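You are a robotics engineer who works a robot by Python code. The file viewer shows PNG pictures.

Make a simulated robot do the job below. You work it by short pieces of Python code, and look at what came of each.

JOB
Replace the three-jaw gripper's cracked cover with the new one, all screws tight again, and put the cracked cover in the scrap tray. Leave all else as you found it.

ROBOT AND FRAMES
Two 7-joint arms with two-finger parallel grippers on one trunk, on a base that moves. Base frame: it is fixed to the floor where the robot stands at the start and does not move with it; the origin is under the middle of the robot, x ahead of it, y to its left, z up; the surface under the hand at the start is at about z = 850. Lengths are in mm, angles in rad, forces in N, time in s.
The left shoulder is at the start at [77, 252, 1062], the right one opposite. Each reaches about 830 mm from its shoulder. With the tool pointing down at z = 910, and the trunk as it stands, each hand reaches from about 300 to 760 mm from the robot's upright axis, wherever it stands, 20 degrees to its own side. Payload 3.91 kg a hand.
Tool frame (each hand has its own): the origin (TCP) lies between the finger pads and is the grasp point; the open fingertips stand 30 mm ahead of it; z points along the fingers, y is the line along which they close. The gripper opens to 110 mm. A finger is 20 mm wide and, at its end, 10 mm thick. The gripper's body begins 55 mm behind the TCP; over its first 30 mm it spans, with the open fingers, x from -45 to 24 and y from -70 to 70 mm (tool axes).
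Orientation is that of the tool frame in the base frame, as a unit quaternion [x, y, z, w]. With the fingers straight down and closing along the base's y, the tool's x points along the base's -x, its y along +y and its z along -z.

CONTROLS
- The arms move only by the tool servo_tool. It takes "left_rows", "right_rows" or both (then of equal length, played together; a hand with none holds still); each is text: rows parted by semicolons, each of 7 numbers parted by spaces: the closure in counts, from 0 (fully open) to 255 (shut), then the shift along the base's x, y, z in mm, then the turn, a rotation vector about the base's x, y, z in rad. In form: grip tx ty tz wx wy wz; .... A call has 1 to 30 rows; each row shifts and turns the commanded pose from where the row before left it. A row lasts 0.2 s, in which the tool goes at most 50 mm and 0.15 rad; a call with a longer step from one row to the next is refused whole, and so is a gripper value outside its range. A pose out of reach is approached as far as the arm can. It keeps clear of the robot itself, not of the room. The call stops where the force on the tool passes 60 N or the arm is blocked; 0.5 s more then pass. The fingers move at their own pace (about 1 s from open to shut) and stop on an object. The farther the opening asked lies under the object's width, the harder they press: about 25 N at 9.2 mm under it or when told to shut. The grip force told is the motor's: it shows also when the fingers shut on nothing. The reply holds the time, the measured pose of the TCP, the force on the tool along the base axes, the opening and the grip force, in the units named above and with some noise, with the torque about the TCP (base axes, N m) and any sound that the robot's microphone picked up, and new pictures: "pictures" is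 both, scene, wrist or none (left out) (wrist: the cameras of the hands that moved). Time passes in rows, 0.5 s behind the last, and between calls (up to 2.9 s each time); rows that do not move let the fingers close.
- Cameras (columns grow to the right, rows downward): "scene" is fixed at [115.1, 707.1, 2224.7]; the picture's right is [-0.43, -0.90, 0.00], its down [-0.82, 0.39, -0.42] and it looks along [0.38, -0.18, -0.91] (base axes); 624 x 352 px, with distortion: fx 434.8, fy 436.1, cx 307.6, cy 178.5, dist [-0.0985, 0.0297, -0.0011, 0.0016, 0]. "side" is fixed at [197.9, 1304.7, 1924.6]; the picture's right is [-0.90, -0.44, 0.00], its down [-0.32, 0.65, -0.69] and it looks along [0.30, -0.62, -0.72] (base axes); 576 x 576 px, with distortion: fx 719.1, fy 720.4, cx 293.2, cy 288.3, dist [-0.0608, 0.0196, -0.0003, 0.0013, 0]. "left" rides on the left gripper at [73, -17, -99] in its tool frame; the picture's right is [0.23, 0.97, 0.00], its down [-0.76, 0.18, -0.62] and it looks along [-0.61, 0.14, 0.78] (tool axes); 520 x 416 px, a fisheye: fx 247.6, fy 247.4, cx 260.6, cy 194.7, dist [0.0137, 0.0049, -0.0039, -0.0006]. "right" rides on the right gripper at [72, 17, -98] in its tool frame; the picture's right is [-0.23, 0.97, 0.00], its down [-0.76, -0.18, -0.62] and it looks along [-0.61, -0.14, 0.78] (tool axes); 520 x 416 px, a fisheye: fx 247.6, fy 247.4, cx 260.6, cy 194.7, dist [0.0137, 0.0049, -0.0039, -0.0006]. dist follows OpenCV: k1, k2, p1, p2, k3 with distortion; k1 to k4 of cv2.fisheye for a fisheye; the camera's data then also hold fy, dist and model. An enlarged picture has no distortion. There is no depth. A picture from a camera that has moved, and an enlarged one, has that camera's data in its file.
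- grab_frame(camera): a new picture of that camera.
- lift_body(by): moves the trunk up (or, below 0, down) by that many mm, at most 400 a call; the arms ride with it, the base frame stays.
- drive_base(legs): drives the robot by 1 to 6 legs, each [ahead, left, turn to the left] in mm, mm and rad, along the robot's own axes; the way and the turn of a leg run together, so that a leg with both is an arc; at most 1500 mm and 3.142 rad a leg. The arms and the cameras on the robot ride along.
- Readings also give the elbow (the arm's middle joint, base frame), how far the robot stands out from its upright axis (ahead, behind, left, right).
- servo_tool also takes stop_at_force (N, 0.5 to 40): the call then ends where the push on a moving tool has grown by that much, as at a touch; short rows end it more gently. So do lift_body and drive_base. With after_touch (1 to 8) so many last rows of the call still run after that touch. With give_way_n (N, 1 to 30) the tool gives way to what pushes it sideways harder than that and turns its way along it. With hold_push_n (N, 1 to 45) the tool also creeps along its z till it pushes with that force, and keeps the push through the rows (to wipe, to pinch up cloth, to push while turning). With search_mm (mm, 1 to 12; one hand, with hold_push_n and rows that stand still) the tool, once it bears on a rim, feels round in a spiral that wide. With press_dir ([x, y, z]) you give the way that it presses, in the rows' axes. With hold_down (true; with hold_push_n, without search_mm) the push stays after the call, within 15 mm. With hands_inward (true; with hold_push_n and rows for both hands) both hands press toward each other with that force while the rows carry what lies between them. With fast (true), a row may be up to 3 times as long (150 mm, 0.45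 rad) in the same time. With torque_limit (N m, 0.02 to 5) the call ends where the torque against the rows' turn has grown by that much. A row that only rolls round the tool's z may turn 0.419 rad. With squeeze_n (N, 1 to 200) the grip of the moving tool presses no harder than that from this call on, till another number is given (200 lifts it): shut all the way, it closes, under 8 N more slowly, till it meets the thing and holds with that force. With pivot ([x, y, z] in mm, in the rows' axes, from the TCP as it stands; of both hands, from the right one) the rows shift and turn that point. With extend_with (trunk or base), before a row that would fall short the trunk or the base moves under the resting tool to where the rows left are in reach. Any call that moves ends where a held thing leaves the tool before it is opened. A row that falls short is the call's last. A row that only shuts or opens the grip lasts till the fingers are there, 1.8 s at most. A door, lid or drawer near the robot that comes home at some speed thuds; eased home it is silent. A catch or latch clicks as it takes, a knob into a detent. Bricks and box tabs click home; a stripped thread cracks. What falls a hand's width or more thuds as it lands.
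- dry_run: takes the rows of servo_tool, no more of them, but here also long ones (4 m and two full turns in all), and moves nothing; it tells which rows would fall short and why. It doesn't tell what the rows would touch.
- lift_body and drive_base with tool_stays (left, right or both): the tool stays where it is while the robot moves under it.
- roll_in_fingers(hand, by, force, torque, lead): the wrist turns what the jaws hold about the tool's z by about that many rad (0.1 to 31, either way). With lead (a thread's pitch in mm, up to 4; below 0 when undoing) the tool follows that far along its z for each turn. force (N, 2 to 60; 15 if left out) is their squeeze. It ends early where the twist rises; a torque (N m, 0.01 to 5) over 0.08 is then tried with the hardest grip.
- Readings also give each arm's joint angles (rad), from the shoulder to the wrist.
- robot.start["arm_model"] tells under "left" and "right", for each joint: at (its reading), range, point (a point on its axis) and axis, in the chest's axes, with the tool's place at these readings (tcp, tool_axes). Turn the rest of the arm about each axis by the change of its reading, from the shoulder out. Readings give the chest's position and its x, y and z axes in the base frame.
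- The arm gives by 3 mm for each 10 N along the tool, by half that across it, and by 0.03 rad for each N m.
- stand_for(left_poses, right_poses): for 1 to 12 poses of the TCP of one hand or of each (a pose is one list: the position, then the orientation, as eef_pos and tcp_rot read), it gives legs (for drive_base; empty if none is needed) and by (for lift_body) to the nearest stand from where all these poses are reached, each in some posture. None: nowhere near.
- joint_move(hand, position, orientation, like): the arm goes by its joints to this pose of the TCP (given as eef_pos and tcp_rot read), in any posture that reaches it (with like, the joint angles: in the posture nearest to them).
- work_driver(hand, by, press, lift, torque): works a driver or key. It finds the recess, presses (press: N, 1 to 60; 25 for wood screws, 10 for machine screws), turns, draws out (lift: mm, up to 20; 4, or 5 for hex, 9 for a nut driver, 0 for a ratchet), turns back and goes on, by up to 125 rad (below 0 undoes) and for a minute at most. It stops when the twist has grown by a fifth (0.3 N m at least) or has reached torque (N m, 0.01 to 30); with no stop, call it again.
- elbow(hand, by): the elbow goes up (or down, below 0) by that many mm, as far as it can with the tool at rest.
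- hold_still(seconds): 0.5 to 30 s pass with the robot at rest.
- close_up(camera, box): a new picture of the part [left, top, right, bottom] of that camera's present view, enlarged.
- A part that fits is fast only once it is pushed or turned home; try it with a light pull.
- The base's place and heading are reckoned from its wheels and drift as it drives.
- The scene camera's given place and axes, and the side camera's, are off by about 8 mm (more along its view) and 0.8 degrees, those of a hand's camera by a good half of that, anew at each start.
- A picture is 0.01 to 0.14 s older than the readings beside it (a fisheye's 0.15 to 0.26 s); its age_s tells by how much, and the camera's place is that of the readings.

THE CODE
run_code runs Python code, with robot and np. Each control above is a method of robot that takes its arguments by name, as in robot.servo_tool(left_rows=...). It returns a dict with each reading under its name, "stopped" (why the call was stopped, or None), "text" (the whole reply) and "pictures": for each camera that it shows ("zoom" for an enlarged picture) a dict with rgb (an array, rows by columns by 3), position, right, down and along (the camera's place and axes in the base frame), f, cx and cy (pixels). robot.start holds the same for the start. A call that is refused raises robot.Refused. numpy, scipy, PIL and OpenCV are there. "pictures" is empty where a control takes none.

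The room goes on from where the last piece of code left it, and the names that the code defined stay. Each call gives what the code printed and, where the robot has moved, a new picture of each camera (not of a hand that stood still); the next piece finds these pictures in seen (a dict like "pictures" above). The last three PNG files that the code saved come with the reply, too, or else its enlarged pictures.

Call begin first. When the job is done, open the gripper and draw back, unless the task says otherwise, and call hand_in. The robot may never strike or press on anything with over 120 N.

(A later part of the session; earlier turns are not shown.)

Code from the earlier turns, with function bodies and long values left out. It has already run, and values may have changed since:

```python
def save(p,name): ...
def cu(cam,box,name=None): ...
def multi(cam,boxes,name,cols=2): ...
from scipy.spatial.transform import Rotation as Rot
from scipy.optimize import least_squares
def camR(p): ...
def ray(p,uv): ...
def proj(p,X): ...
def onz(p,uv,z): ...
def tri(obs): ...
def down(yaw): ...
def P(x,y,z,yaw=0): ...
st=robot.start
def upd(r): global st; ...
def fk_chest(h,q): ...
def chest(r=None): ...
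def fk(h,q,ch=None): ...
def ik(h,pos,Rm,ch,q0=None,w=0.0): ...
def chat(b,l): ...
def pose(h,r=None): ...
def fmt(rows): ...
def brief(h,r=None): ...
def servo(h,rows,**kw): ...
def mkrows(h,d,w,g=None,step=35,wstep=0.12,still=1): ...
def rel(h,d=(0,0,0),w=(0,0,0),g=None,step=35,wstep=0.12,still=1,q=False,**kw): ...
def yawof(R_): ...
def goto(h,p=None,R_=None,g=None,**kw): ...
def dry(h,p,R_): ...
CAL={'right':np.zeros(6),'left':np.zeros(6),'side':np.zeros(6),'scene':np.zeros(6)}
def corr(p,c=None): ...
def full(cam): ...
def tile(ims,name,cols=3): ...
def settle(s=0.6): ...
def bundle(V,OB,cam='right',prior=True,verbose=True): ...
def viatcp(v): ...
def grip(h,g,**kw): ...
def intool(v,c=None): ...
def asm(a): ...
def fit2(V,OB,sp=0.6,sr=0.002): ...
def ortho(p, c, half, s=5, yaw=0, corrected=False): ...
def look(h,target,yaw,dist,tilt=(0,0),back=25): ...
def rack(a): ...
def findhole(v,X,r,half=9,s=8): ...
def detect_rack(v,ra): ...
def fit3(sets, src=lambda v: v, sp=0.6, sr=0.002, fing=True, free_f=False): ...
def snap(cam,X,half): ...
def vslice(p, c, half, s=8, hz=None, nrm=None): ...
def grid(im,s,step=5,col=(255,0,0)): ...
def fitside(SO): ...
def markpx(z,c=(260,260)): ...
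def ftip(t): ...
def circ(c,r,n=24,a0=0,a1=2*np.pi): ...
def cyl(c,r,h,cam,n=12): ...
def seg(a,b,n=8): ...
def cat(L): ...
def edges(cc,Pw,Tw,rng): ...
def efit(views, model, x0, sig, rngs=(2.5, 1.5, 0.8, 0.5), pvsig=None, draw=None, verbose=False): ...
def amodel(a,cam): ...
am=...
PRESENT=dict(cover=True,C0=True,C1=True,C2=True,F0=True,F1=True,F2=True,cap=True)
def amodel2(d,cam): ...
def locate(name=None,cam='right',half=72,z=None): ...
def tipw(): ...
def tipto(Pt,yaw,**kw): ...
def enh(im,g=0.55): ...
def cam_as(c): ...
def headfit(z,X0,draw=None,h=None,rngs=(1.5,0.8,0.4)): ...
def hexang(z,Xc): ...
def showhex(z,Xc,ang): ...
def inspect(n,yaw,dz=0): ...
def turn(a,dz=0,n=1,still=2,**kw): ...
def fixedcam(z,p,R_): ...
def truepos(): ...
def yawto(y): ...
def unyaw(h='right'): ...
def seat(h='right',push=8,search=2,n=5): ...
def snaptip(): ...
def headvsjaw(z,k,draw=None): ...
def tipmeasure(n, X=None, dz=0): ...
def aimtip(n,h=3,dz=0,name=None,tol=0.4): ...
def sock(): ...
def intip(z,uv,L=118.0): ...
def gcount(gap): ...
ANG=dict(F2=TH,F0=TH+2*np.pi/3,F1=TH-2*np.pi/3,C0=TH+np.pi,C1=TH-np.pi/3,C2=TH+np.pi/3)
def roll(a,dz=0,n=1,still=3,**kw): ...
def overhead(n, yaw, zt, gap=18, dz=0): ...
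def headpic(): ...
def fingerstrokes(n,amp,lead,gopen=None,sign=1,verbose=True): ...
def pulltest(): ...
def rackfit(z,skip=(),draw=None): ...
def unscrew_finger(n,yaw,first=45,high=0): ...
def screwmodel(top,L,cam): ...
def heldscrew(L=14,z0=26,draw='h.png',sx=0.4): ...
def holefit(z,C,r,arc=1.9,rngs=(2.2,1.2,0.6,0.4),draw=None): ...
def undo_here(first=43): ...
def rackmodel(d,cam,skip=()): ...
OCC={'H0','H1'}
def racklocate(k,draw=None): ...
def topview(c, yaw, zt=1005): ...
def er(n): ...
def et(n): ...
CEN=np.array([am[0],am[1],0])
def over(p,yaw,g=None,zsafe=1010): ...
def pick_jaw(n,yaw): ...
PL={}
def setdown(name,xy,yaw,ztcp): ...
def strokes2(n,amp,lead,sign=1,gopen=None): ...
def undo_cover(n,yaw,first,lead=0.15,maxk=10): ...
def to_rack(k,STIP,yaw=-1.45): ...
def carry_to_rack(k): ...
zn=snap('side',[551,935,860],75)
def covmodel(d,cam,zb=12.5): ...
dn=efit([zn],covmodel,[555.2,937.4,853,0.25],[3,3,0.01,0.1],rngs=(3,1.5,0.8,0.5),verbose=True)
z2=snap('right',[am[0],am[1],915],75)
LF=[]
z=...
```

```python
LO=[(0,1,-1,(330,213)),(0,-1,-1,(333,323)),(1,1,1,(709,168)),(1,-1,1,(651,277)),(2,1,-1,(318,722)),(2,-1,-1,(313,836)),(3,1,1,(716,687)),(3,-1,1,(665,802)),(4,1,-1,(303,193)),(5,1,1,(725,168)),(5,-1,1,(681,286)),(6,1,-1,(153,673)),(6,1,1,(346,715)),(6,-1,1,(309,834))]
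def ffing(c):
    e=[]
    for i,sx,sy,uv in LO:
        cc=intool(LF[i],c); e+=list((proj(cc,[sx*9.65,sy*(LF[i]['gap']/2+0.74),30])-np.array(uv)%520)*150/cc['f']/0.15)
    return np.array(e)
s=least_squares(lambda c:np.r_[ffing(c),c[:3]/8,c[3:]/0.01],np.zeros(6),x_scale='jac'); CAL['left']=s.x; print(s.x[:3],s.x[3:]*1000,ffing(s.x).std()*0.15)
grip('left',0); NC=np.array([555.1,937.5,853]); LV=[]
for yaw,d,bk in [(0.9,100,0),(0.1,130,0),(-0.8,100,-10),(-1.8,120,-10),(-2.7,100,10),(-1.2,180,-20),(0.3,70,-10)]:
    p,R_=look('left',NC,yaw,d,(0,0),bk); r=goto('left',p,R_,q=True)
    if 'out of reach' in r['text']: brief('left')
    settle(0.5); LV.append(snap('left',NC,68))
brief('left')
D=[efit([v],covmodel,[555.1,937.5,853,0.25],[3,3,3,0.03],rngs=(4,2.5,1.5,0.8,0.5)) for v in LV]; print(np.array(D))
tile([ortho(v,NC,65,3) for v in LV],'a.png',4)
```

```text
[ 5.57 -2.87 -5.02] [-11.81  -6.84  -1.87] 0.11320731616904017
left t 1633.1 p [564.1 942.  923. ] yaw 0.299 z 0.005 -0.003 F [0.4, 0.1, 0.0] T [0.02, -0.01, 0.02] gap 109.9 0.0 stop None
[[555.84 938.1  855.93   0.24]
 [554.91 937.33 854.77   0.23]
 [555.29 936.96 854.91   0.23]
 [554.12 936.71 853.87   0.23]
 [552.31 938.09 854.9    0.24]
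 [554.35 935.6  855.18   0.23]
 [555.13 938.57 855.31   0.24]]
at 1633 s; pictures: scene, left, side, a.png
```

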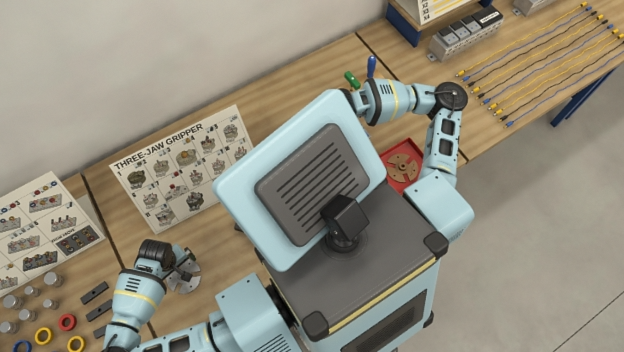

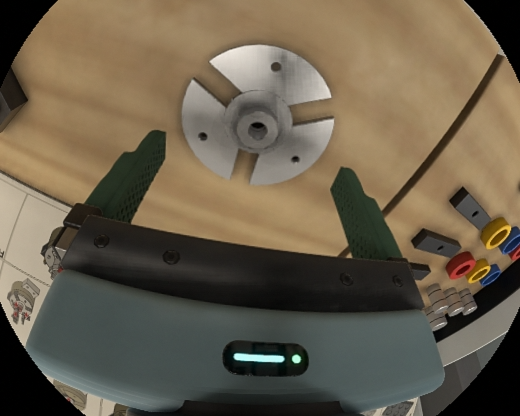

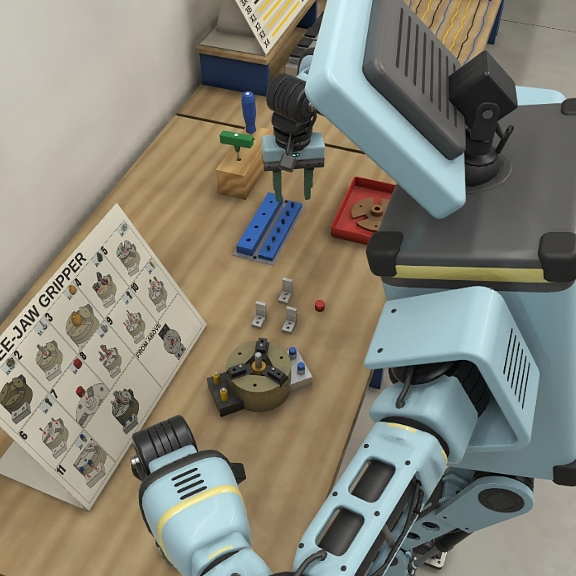

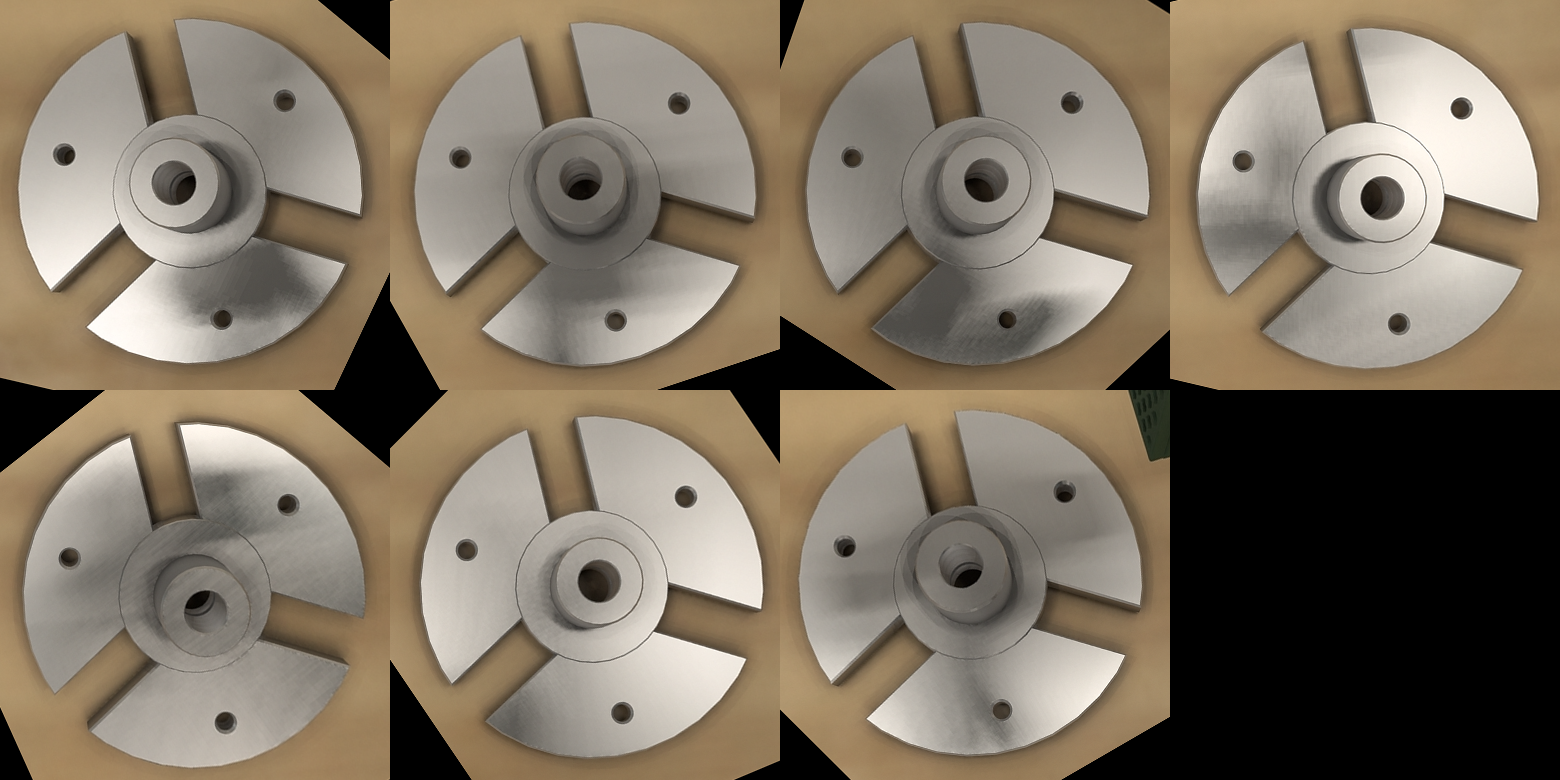

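```python
import inspect as _insp
print(brief('left'),brief('right'))
print(PRESENT, CEN, ANG, PL, OCC)
print({k:type(v) for k,v in st.items()})
```

```text
left t 1633.1 p [564.1 942.  923. ] yaw 0.299 z 0.005 -0.003 F [0.4, 0.1, 0.0] T [0.02, -0.01, 0.02] gap 109.9 0.0 stop None
right t 1633.1 p [ 678.8  331.3 1061.6] yaw -1.003 z 0.002 0.004 F [-0.5, -0.6, 0.0] T [-0.03, 0.02, 0.03] gap 44.4 0.0 stop None
None None
{'cover': False, 'C0': False, 'C1': False, 'C2': False, 'F0': False, 'F1': False, 'F2': False, 'cap': False} [596.62 638.75   0.  ] {'F2': np.float64(0.854565048315479), 'F0': np.float64(2.9489601507086745), 'F1': np.float64(-1.2398300540777163), 'C0': np.float64(3.996157701905272), 'C1': np.float64(-0.19263250288111866), 'C2': np.float64(1.9017625995120766)} {'J2': (array([668.9, 500.7, 884.3]), Rotation.from_matrix(array([[-0.12,  0.99, -0.01],
                            [ 0.99,  0.12,  0.  ],
                            [ 0.  , -0.01, -1.  ]]))), 'J0': (array([609.4, 485.6, 882.2]), Rotation.from_matrix(array([[-0.12,  0.99, -0.  ],
                            [ 0.99,  0.12,  0.  ],
                            [ 0.  , -0.  , -1.  ]]))), 'J1': (array([650.2, 419. , 886.7]), Rotation.from_matrix(array([[-0.12,  0.99,  0.  ],
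                            [ 0.99,  0.12,  0.  ],
                            [ 0.  ,  0.  , -1.  ]]))), 'cap': (array([576. , 420.1, 887.2]), Rotation.from_matrix(array([[-0.27,  0.96, -0.  ],
                            [ 0.96,  0.27,  0.  ],
                            [ 0.  ,  0.  , -1.  ]])))} {'H2', 'H1', 'H4', 'H0', 'H3', 'H5'}
{'stopped': <class 'NoneType'>, 'text': <class 'str'>, 'time_s': <class 'float'>, 'left_eef_pos': <class 'list'>, 'left_tcp_rot': <class 'list'>, 'left_wrist_force': <class 'list'>, 'left_mean force': <class 'list'>, 'left_ft_torque': <class 'list'>, 'left_finger_gap': <class 'float'>, 'left_finger_force': <class 'float'>, 'left_joint angles': <class 'list'>, 'left_elbow': <class 'list'>, 'right_eef_pos': <class 'list'>, 'right_tcp_rot': <class 'list'>, 'right_wrist_force': <class 'list'>, 'right_mean force': <class 'list'>, 'right_ft_torque': <class 'list'>, 'right_finger_gap': <class 'float'>, 'right_finger_force': <class 'float'>, 'right_joint angles': <class 'list'>, 'right_elbow': <class 'list'>, 'trunk travel left (down, up)': <class 'list'>, 'robot x, y, heading': <class 'list'>, 'stands out': <class 'list'>, 'chest position': <class 'list'>, 'chest axes': <class 'list'>, 'pictures': <class 'dict'>}
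at 1633 s; pictures: none, as the robot has not moved
```

```python
s1=robot.grab_frame(camera='side'); s2=robot.grab_frame(camera='left')
save(s1['pictures']['side'] if 'pictures' in s1 else s1,'a.png'); save(s2['pictures']['left'] if 'pictures' in s2 else s2,'b.png')
```

```text
at 1633 s; pictures: a.png, b.png
```

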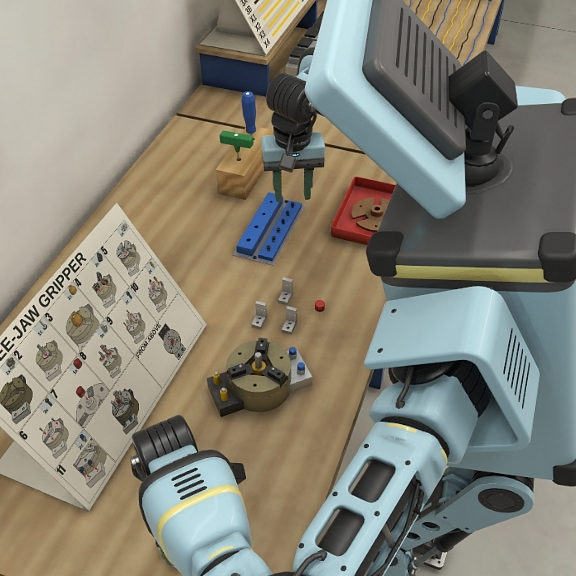

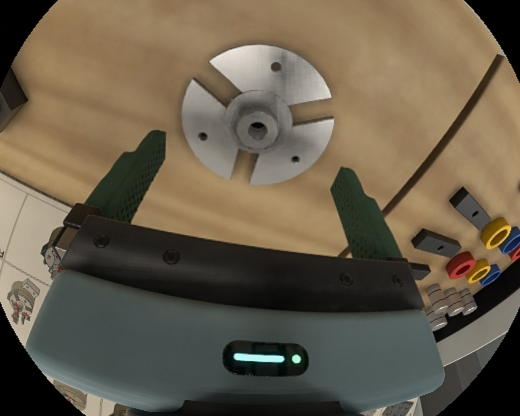

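```python
CV=np.array([554.6,937.3,854.0,0.235])
goto('left',[CV[0],CV[1],905],0.235,g=gcount(44),stop_at_force=5); settle(0.6)
z=snap('left',[CV[0],CV[1],856],70)
d=efit([z],covmodel,CV,[3,3,2,0.03],rngs=(3,2,1,0.6),draw='a.png'); print(d,efit.info)
brief('left')
```

```text
left t 1634.3 p [554.9 936.6 904.9] yaw 0.237 z 0.000 -0.002 F [-0.1, 0.0, -0.3] T [-0.04, -0.01, -0.03] gap 43.9 0.0 stop None
   > left joints allow a turn about the tool's z of: [3.84, -2.094]
[555.52 937.53 854.59   0.24] [(52, 130, 0.11)]
left t 1634.9 p [555.  936.7 905. ] yaw 0.237 z 0.000 -0.002 F [-0.6, 0.3, -0.1] T [0.01, -0.04, 0.0] gap 43.9 0.0 stop None
at 1635 s; pictures: scene, left, side, a.png
```

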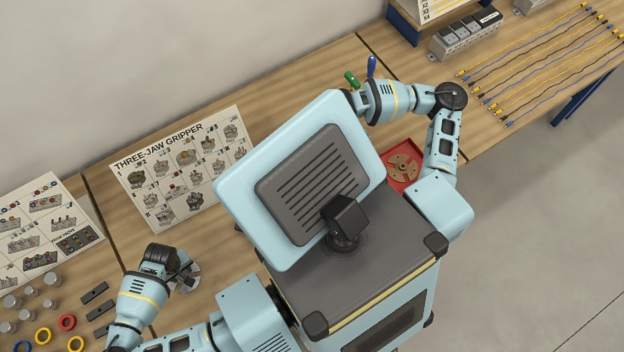

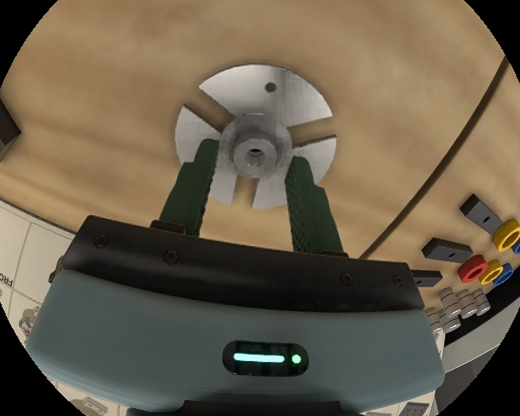

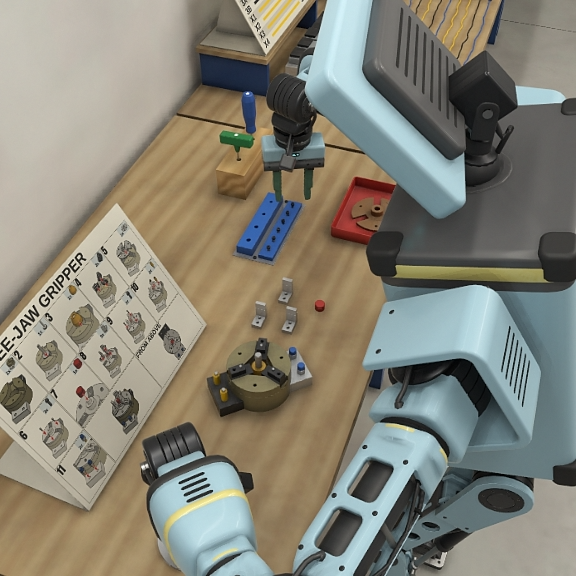

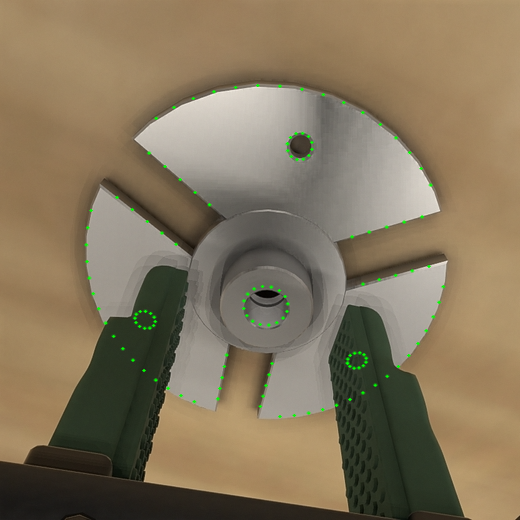

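```python
rel('left',[0.5,0.8,0],[0,0,0.003],g=gcount(36),q=True)
r=rel('left',[0,0,-26],step=1.5,stop_at_force=3,still=0); settle(0.5); brief('left')
zt=pose('left')[0][2]
rel('left',[0,0,6.3],step=3); settle(0.5)
z=snap('left',[CV[0],CV[1],856],70)
d=efit([z],covmodel,d,[3,3,2,0.03],rngs=(2,1,0.6),draw='a.png'); print(d,efit.info)
p,R_=pose('left'); print('cover in tool',R_.inv().apply(d[:3]-p), d[3]-yawof(R_))
```

```text
left t 1639.0 p [554.4 935.9 886.4] yaw 0.237 z 0.000 -0.002 F [0.2, 0.8, 1.8] T [0.04, -0.07, 0.0] gap 35.9 0.1 stop stopped in row 16 (left hand): the force on the tool changed by as much as was asked; the commanded pose now lies on the row's line, as far along as the tool got
   > left joints allow a turn about the tool's z of: [3.84, -2.094]
   > stopped in row 16 (left hand): the force on the tool changed by as much as was asked; the commanded pose now lies on the row's line, as far along as the tool got
left t 1639.5 p [554.4 935.8 886.4] yaw 0.237 z -0.002 -0.002 F [-0.1, 0.2, 0.2] T [0.01, -0.02, 0.0] gap 35.9 0.0 stop None
left t 1640.5 p [555.2 938.5 893.3] yaw 0.237 z 0.000 -0.002 F [-1.4, 0.1, -0.1] T [0.0, -0.02, 0.03] gap 35.9 0.1 stop None
   > left joints allow a turn about the tool's z of: [3.84, -2.094]
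[555.02 938.86 854.7    0.24] [(47, 130, 0.15)]
cover in tool [ 0.01  0.35 38.5 ] 0.003886500994042308
at 1641 s; pictures: scene, left, side, a.png
```

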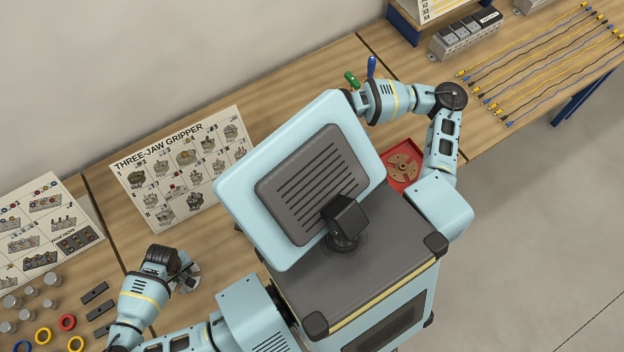

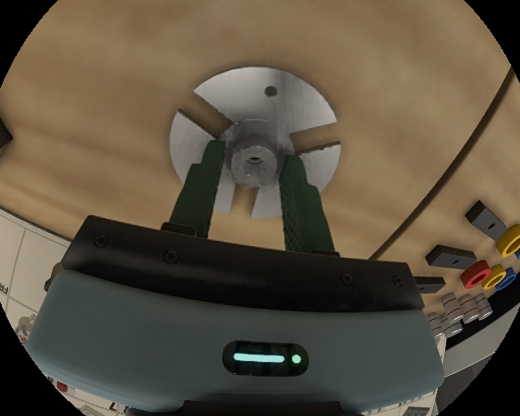

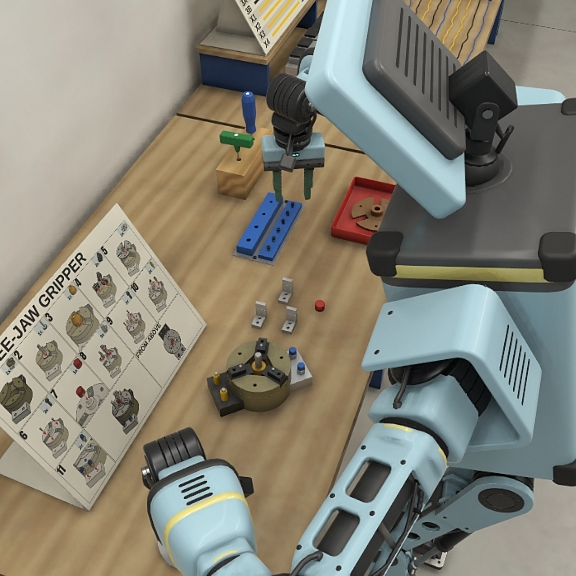

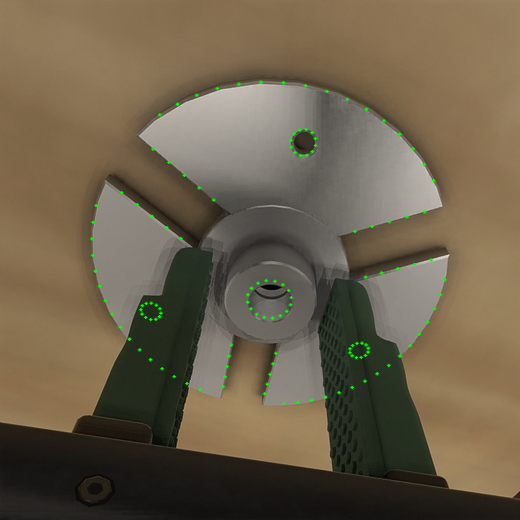

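```python
grip('left',255); settle(0.5); brief('left')
r=rel('left',[0,0,15],step=2,stop_at_force=12); settle(0.5); brief('left')
rel('left',[0,0,85],step=15); settle(0.6); brief('left')
p,R_=pose('left'); c0=p+R_.apply([0,0,37.5])
z=snap('left',c0,70)
d=efit([z],covmodel,[*c0,yawof(R_)],[3,3,2,0.03],rngs=(2.5,1.5,1,0.6),draw='a.png'); print(d,efit.info)
print('cover in tool',R_.inv().apply(d[:3]-p), d[3]-yawof(R_))
```

```text
left t 1642.3 p [555.1 938.8 893.2] yaw 0.237 z -0.002 -0.000 F [-0.1, 1.0, 0.4] T [0.03, 0.02, 0.0] gap 27.8 24.4 stop None
left t 1644.3 p [555.1 936.7 907.5] yaw 0.237 z 0.000 -0.002 F [0.9, -0.1, -5.0] T [0.02, -0.02, 0.01] gap 27.8 24.9 stop None
   > left joints allow a turn about the tool's z of: [3.84, -2.094]
left t 1644.8 p [555.1 936.8 907.4] yaw 0.237 z 0.000 -0.002 F [0.1, 0.5, -5.1] T [0.0, 0.0, -0.03] gap 27.8 24.8 stop None
left t 1646.9 p [555.2 937.6 991.6] yaw 0.237 z 0.000 -0.002 F [0.2, -0.3, 0.8] T [-0.02, -0.02, 0.03] gap 0.2 19.9 stop stopped in row 7 (left hand): the held thing left the tool; the commanded pose is now the measured one
   > left joints allow a turn about the tool's z of: [3.84, -2.094]
   > stopped in row 7 (left hand): the held thing left the tool; the commanded pose is now the measured one
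left t 1647.5 p [555.3 937.7 991.5] yaw 0.237 z 0.000 -0.002 F [-0.1, 0.1, 0.3] T [0.03, -0.01, -0.02] gap 0.2 19.7 stop None
[555.43 937.68 952.93   0.19] [(6, 130, 0.12)]
cover in tool [-0.13  0.03 38.57] -0.05055820092602936
at 1647 s; pictures: scene, left, side, a.png
```

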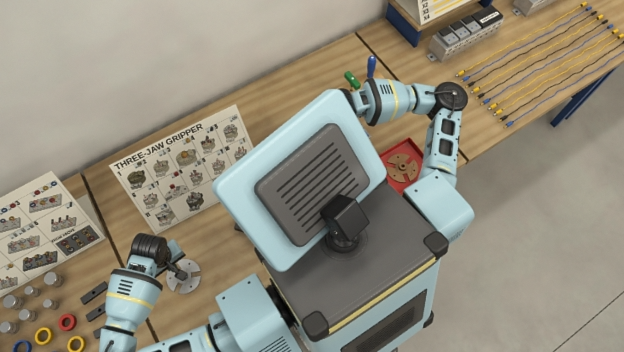

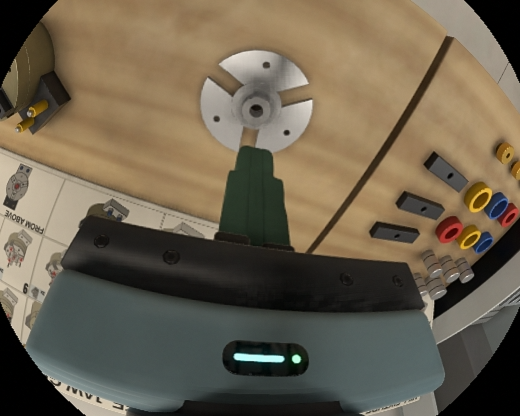

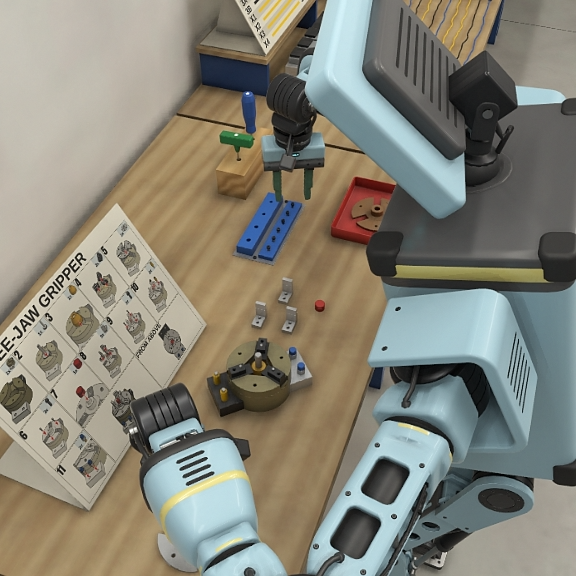

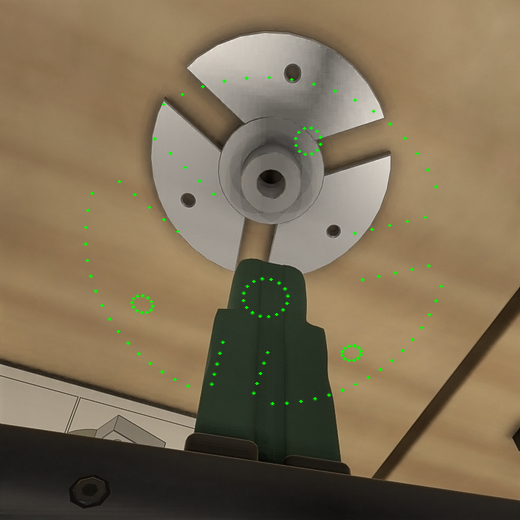

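```python
print(st['text'][-300:])
grip('left',gcount(100)); 
def covm2(x,cam):
    # x: cx,cy,zplate,ang,Rplate,rhub,zhub,rboss,zboss,rbore,rhole,halfslot
    c=np.array(x[:3]); L=[]
    for k in range(3):
        b=x[3]+k*2*np.pi/3; e1=np.array([np.cos(b),np.sin(b),0]); e2=np.array([-np.sin(b),np.cos(b),0])
        L+=[circ(c,x[4],16,b+0.25,b+2*np.pi/3-0.25),circ(c-43*e1,x[10],12),seg(c+28*e1+x[11]*e2,c+53*e1+x[11]*e2,5),seg(c+28*e1-x[11]*e2,c+53*e1-x[11]*e2,5)]
    L+=[circ(c+[0,0,x[6]],x[5],24),circ(c+[0,0,x[8]],x[7],24),circ(c+[0,0,x[8]],x[9],16)]
    return cat(L)
LV2=[]; ims=[]
cc=np.array([552,938,858.])
for yaw,off,zt in [(0.235,[55,0],930),(0.235,[-20,0],925),(1.3,[-15,-30],925),(-0.8,[-15,30],925)]:
    goto('left',[cc[0]+off[0],cc[1]+off[1],zt],yaw,q=True); settle(0.5)
    z=snap('left',cc,66); LV2.append(z); ims.append(z)
tile(ims,'a.png',2)
```

```text
-0.812]
right_elbow: [577.1, 42.9, 1209.0]
trunk travel left (down, up): [-475.0, 40.0]
robot x, y, heading: [267.1, 511.8, 0.115]
stands out: [451.0, 280.0, 650.0, 571.0]
chest position: [281.4, 514.3, 1226.8]
chest axes: [[0.9536, 0.1095, -0.2804], [-0.1141, 0.9935, 0.0], [0.2785, 0.032, 0.9599]]
at 1660 s; pictures: scene, left, side, a.png
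```

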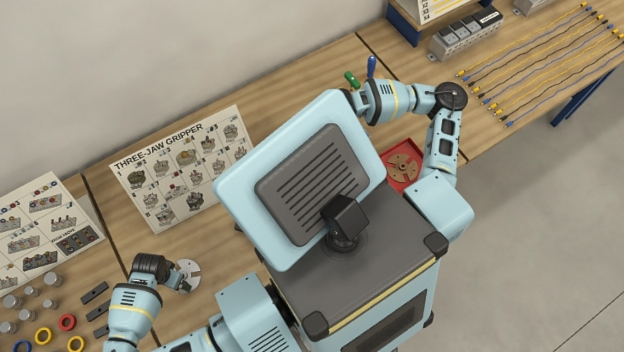

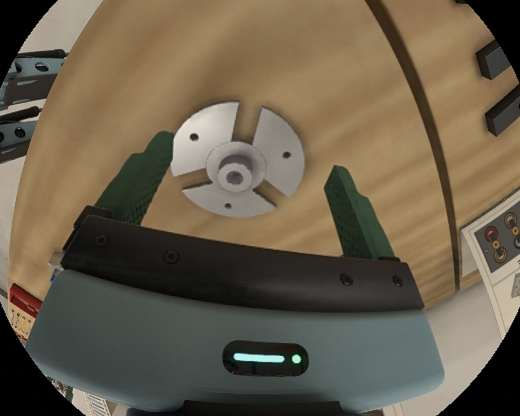

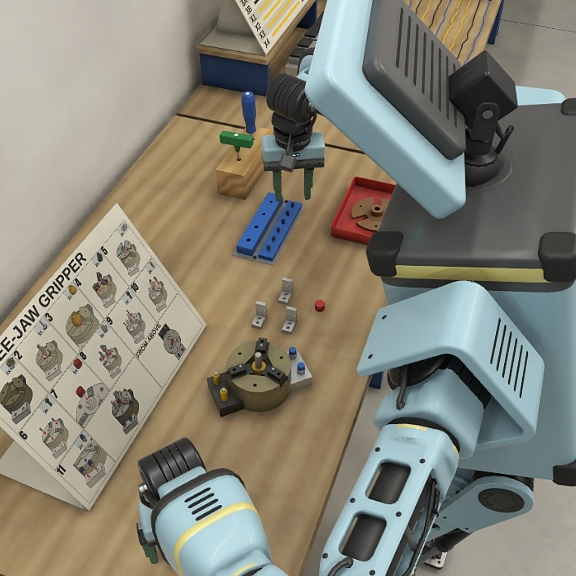

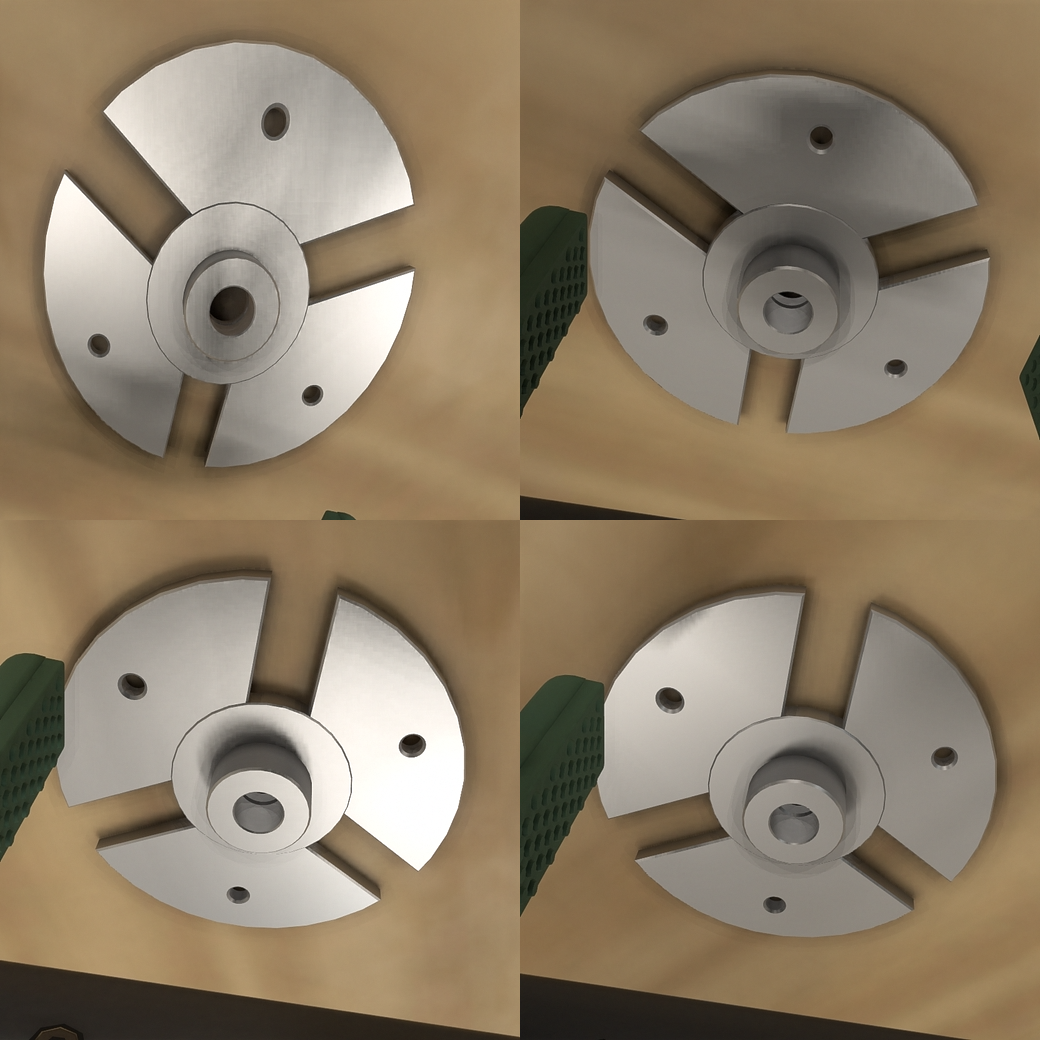

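```python
d0=efit(LV2,covmodel,[552,938,854.5,0.235],[4,4,3,0.05],rngs=(4,3,2,1),pvsig=(0.6,0.002)); print(d0,efit.info)
for zb in (9,12):
    x=efit(LV2,covm2,[*d0,56.4,25,0,14,zb,6.7,3.0,8.2],[3,3,3,0.03,2,1,1,1,3,1,0.5,0.5],rngs=(2,1.2,0.8,0.5),pvsig=(0.6,0.002),draw='a.png',verbose=True); print(x)
```

```text
[554.55 938.09 855.43   0.24] [(81, 130, 0.16), (76, 130, 0.2), (75, 130, 0.19), (64, 130, 0.22)]
inliers/total/med [(115, 178, 0.14), (149, 178, 0.09), (143, 178, 0.08), (140, 178, 0.07)]
[[-0.03 -0.01  1.45  2.92  6.86  3.12]
 [-0.2  -0.07 -1.55  5.79  6.26 -0.33]
 [-0.14 -0.05  0.21 -3.41  4.97 -3.42]
 [ 0.37  0.14 -0.07  7.64  1.36  0.81]]
[554.61 938.   854.28   0.24  56.77  25.2    0.95  13.33  14.72   6.78   3.02   8.11]
inliers/total/med [(112, 178, 0.14), (146, 178, 0.1), (138, 178, 0.08), (136, 178, 0.07)]
[[-0.05  0.01  1.54  2.84  6.75  3.9 ]
 [-0.15 -0.07 -1.54  5.94  6.   -0.7 ]
 [-0.2   0.01  0.16 -2.61  4.7  -3.63]
 [ 0.41  0.06 -0.12  6.78  1.    0.62]]
[554.55 937.96 854.51   0.24  56.71  25.16   0.92  13.31  14.67   6.78   3.06   8.11]
at 1660 s; pictures: a.png
```

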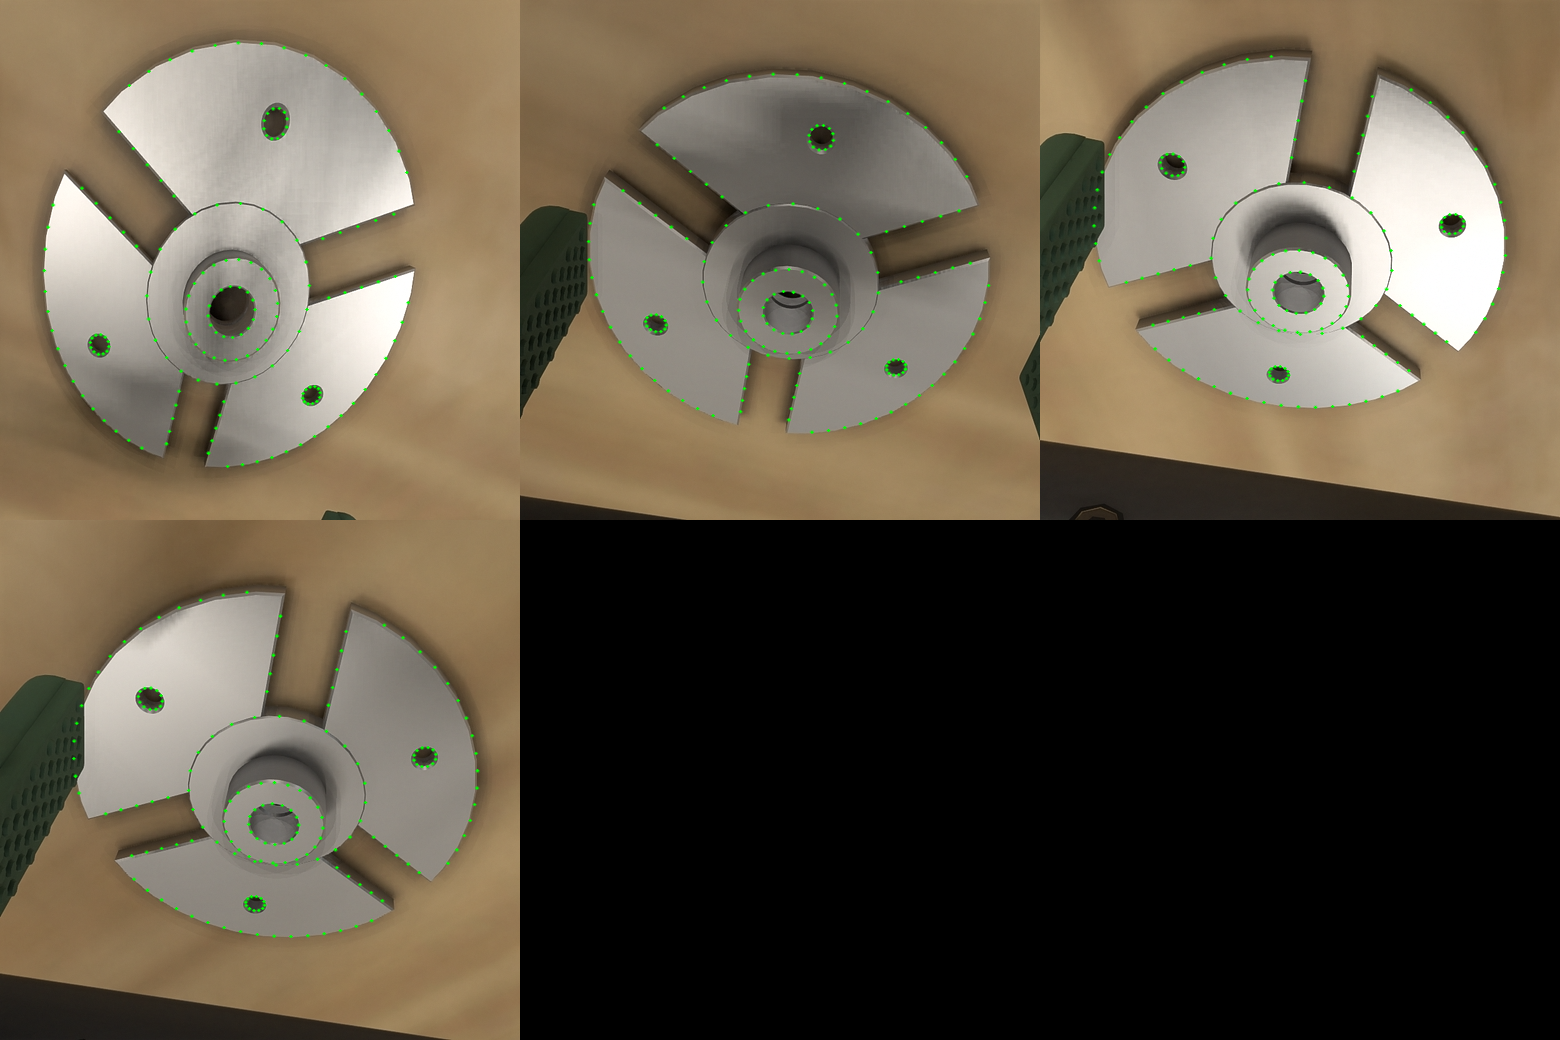

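```python
GEO=x[4:].copy()
sets=[]
for VV,x0 in ((LV,[554.6,937.3,854.5,0.235]),(LV2,x[:4])):
    d_=efit(VV,lambda d,cam:covm2(np.r_[d,GEO],cam),x0,[3,3,3,0.03],rngs=(2.5,1.5,0.8,0.5),pvsig=(0.8,0.004)); print(d_,efit.info)
    cams=efit.cams; E=[edges(c,*covm2(np.r_[d_,GEO],None),0.5) for c in cams]
    sets.append((VV,d_,E))
nv=sum(len(s[0]) for s in sets)
def fb(y):
    c=y[:6]; geo=y[6:14]; res=[]; j=0
    for si,(VV,d_,E) in enumerate(sets):
        dd=y[14+4*si:18+4*si]; Pm=covm2(np.r_[dd,geo],None)[0]
        for v,(q,n,ok,sc) in zip(VV,E):
            nn=y[22+6*j:28+6*j]; j+=1; cc_=corr(v,c); T=v['tcp'][0]; Rn=Rot.from_rotvec(nn[3:]).as_matrix()
            cc_['position']=T+Rn@(cc_['position']-T)+nn[:3]; cc_['right'],cc_['down'],cc_['along']=camR(cc_)@Rn.T
            r=(((proj(cc_,Pm)-q)*n).sum(1)/sc)[ok]; res.append(np.sign(r)*np.sqrt(np.log1p((r/0.15)**2))*0.5)
            res.append(nn/[0.8,0.8,0.8,0.002,0.002,0.002])
    res.append(ffing(c)); res.append(c/[5,5,5,0.01,0.01,0.01]); res.append((geo-GEO)/1.0); res.append([(geo[0]-56.6)/0.2])
    return np.concatenate(res)
y0=np.r_[CAL['left'],GEO,sets[0][1],sets[1][1],np.zeros(6*nv)]
so=least_squares(fb,y0,x_scale='jac',max_nfev=25); y=so.x
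np.set_printoptions(precision=4,suppress=True)
print(CAL['left'],'\n',y[:6],'\n',y[6:22]); print(y[22:].reshape(-1,6)*[1,1,1,1e3,1e3,1e3]); print(ffing(y[:6])*0.15, 0.5*(fb(y0)**2).sum(), so.cost)
np.set_printoptions(precision=2,suppress=True)
```

```text
[554.7  937.97 853.76   0.24] [(143, 178, 0.12), (119, 178, 0.11), (132, 178, 0.13), (130, 178, 0.12), (122, 178, 0.14), (121, 178, 0.11), (116, 178, 0.14)]
[554.35 938.08 854.37   0.24] [(125, 178, 0.14), (148, 178, 0.08), (143, 178, 0.07), (153, 178, 0.07)]
[ 5.5729 -2.8658 -5.0199 -0.0118 -0.0068 -0.0019] 
 [ 3.8294 -1.1572 -4.8409 -0.0005  0.0037  0.0017] 
 [ 56.7385  25.2333   1.2078  13.336   15.0791   6.7096   2.9691   8.1104 554.4684 937.983  853.5792   0.2411 554.5009 937.9111 853.8902   0.2436]
[[-0.5358  0.0163 -0.4965 -0.8274  0.2996  1.9738]
 [ 0.8912  0.1089 -0.2633  0.0371 -1.397  -0.1576]
 [-0.4244  0.0196 -0.2342 -0.1308 -0.4771 -0.7308]
 [-0.4011  0.3111  0.9914  0.4055  0.2936  0.7351]
 [ 1.0007  0.113   0.2605  0.1129 -1.4733 -0.5108]
 [-0.3011  0.2256  0.1829  0.2549 -0.2511 -1.5659]
 [-0.2253 -0.7872 -0.4399 -0.3309 -0.0196  0.3845]
 [ 0.166   0.1712  0.5884 -0.0763  0.505   1.8188]
 [-0.2971 -0.0355 -1.3182  1.0964  0.5855 -0.1403]
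 [-0.1086 -0.1941  0.534   0.6003  0.4206 -1.8802]
 [ 0.242   0.0619  0.1966  0.5988 -0.0215  0.1989]]
[ 0.0267 -0.1186 -0.0729  0.331  -0.2018  0.0355 -0.0702  0.1048  0.0659 -0.2337 -0.1057  0.4106 -0.0328 -0.0853 -0.1253 -0.0223  0.0467 -0.1989  0.1126
 -0.0278  0.0244  0.0923  0.2226  0.1043  0.0418 -0.1477  0.0314 -0.1476] 719.6061660870655 150.9987521265675
at 1660 s; pictures: none, as the robot has not moved
```

```python
CAL['left']=y[:6].copy(); GEO=y[6:14].copy(); CV=y[18:22].copy()
covm=lambda d,cam:covm2(np.r_[d,GEO],cam)
def heldcover(draw='a.png',guess=(4,0,32.5),dy=0):
    p,R_=pose('left'); c0=p+R_.apply(guess); z=snap('left',c0,70)
    d=efit([z],covm,[*c0,yawof(R_)+dy],[3,3,3,0.03],rngs=(2.5,1.5,0.8,0.5),draw=draw); t=R_.inv().apply(d[:3]-p)
    print('cover in tool',t,'dyaw %.4f'%(d[3]-yawof(R_)),efit.info); heldcover.z=z; return t,d[3]-yawof(R_)
yw=CV[3]; P0=CV[:3]-down(yw).apply([4,0,0])
goto('left',[P0[0],P0[1],925],yw,g=gcount(36),q=True); goto('left',[P0[0],P0[1],903],yw,q=True,stop_at_force=4); settle(0.5)
t,dy=heldcover(guess=(4,0,49)); R_=pose('left')[1]
rel('left',R_.apply([t[0]-4,t[1],0]),[0,0,dy],q=True)
r=rel('left',[0,0,-22],step=1.2,stop_at_force=2.5,still=0,q=True); settle(0.5); brief('left')
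rel('left',[0,0,1.0],q=True); settle(0.5); t,dy=heldcover()
grip('left',255); settle(0.5); brief('left'); t,dy=heldcover()
r=rel('left',[0,0,8],step=1.5,stop_at_force=12); settle(0.5); t,dy=heldcover(); settle(5); t,dy=heldcover(); brief('left')
```

```text
cover in tool [ 4.15 -0.33 48.66] dyaw -0.0030 [(123, 178, 0.09)]
left t 1667.7 p [558.1 937.3 886.9] yaw 0.247 z -0.000 0.002 F [-1.4, -0.6, 0.8] T [0.0, -0.03, 0.02] gap 35.8 0.1 stop stopped in row 16 (left hand): the force on the tool changed by as much as was asked; the commanded pose now lies on the row's line, as far along as the tool got
   > left joints allow a turn about the tool's z of: [3.84, -2.094]
   > stopped in row 16 (left hand): the force on the tool changed by as much as was asked; the commanded pose now lies on the row's line, as far along as the tool got
left t 1668.2 p [558.1 937.3 886.9] yaw 0.247 z -0.000 0.002 F [0.6, 0.3, 0.8] T [0.0, 0.01, 0.02] gap 35.8 0.0 stop None
cover in tool [ 3.88  0.82 33.34] dyaw -0.0027 [(103, 178, 0.08)]
left t 1670.5 p [559.1 939.8 887.6] yaw 0.247 z -0.000 0.002 F [-0.8, -0.6, 0.0] T [-0.04, 0.01, 0.02] gap 27.4 25.1 stop None
cover in tool [ 3.92 -0.26 33.31] dyaw -0.0025 [(113, 178, 0.08)]
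left t 1672.2 p [558.9 939.1 895.7] yaw 0.247 z -0.000 0.002 F [-0.6, -0.4, -4.9] T [0.01, -0.02, 0.02] gap 27.4 24.9 stop None
   > left joints allow a turn about the tool's z of: [3.84, -2.094]
cover in tool [ 3.81 -0.28 33.42] dyaw -0.0029 [(103, 178, 0.09)]
cover in tool [ 3.79 -0.27 33.46] dyaw -0.0029 [(100, 178, 0.1)]
left t 1677.7 p [559.  938.9 895.4] yaw 0.247 z -0.000 0.002 F [0.3, 0.2, -4.7] T [0.04, -0.03, 0.03] gap 27.4 24.5 stop None
at 1678 s; pictures: scene, left, side, a.png
```

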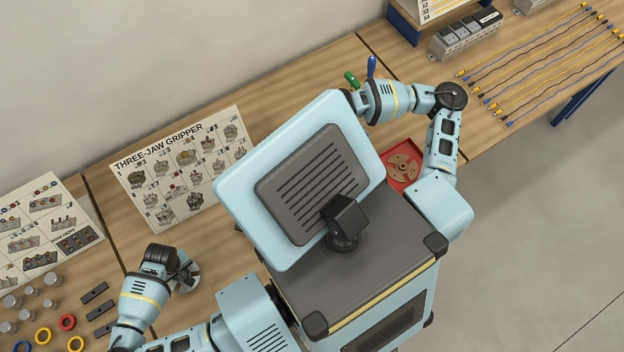

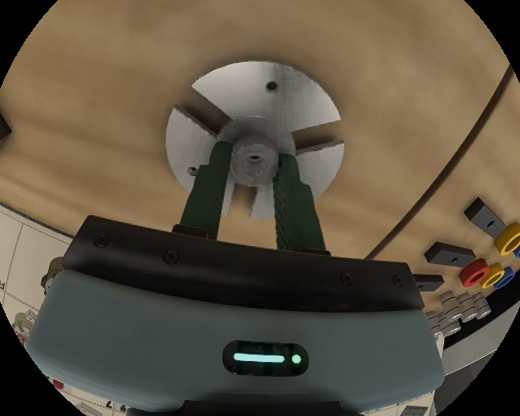

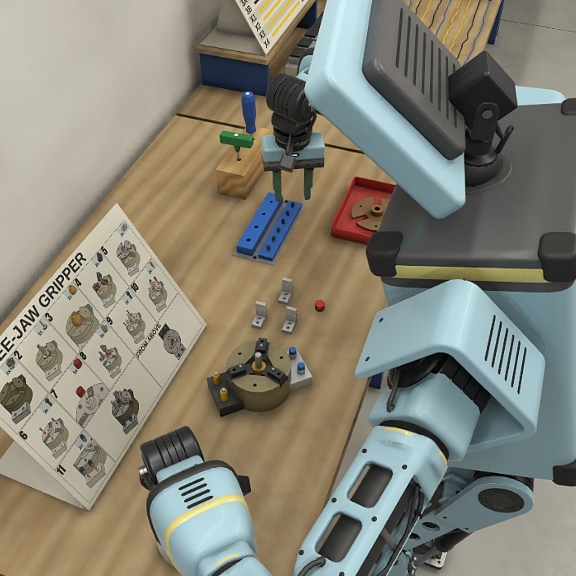

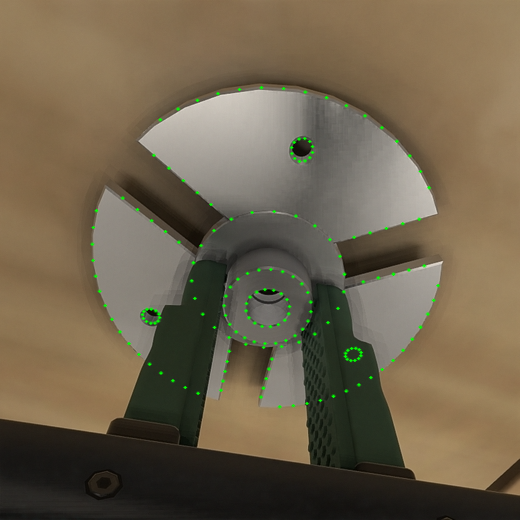

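```python
r=rel('left',[25,-115,2],[0,0,0.608],step=6,wstep=0.04,q=True); settle(0.5); t,dy=heldcover(); brief('left')
assert t[2]<34.3
r=rel('left',[0,0,92],step=5,q=True); settle(0.5); t,dy=heldcover(); brief('left')
```

```text
cover in tool [ 3.73 -0.25 33.43] dyaw -0.0051 [(85, 178, 0.13)]
left t 1682.8 p [582.  823.3 897.7] yaw 0.851 z -0.002 0.004 F [-0.5, -0.5, -4.6] T [-0.02, -0.02, -0.02] gap 27.4 24.3 stop None
cover in tool [ 3.61 -0.16 33.74] dyaw -0.0027 [(96, 178, 0.15)]
left t 1687.5 p [582.3 822.8 987.7] yaw 0.851 z -0.002 0.004 F [0.9, -0.4, -4.8] T [-0.03, 0.01, 0.03] gap 27.4 24.9 stop None
at 1688 s; pictures: scene, left, side, a.png
```

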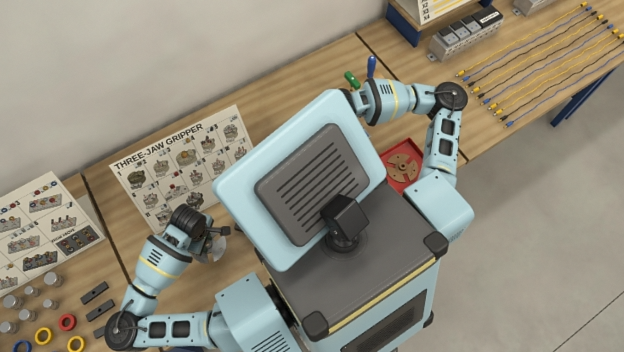

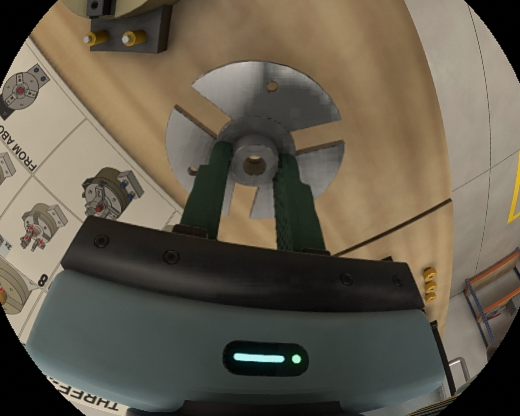

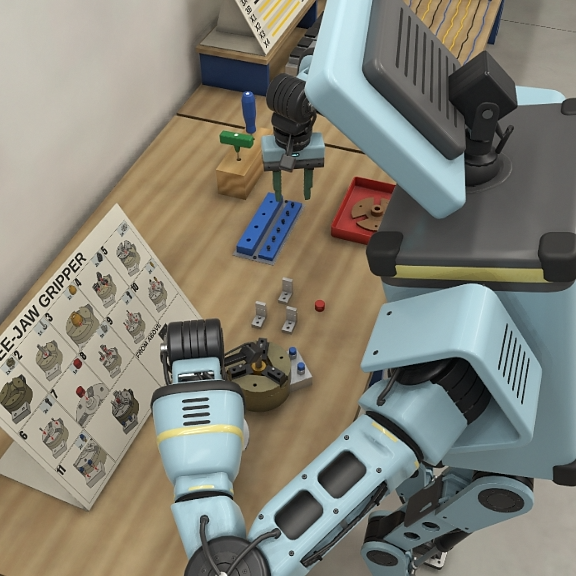

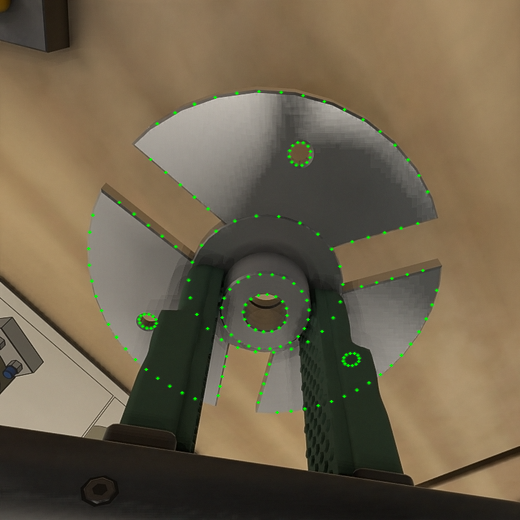

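```python
goto('left',[CEN[0]+55,CEN[1]+72,989],0.855,step=6,q=True,stop_at_force=8); settle(0.6); brief('left')
X=locate('a.png',cam='left',half=85); HV=[locate.z]
save(grid(ortho(locate.z,[*X['c'][:2],912.5],62,6),6,10),'b.png')
```

```text
left t 1693.9 p [654.6 710.4 990. ] yaw 0.851 z -0.002 0.004 F [0.5, 0.5, -5.2] T [0.0, 0.0, 0.0] gap 27.4 25.2 stop None
numpy/_core/fromnumeric.py:3860: RuntimeWarning: Mean of empty slice.
  return _methods._mean(a, axis=axis, dtype=dtype,
numpy/_core/_methods.py:144: RuntimeWarning: invalid value encountered in scalar divide
  ret = ret.dtype.type(ret / rcount)
locate [0. 0. 0.] dth 0.0000 [(0, 56, nan)]
at 1694 s; pictures: scene, left, side, a.png, b.png
```

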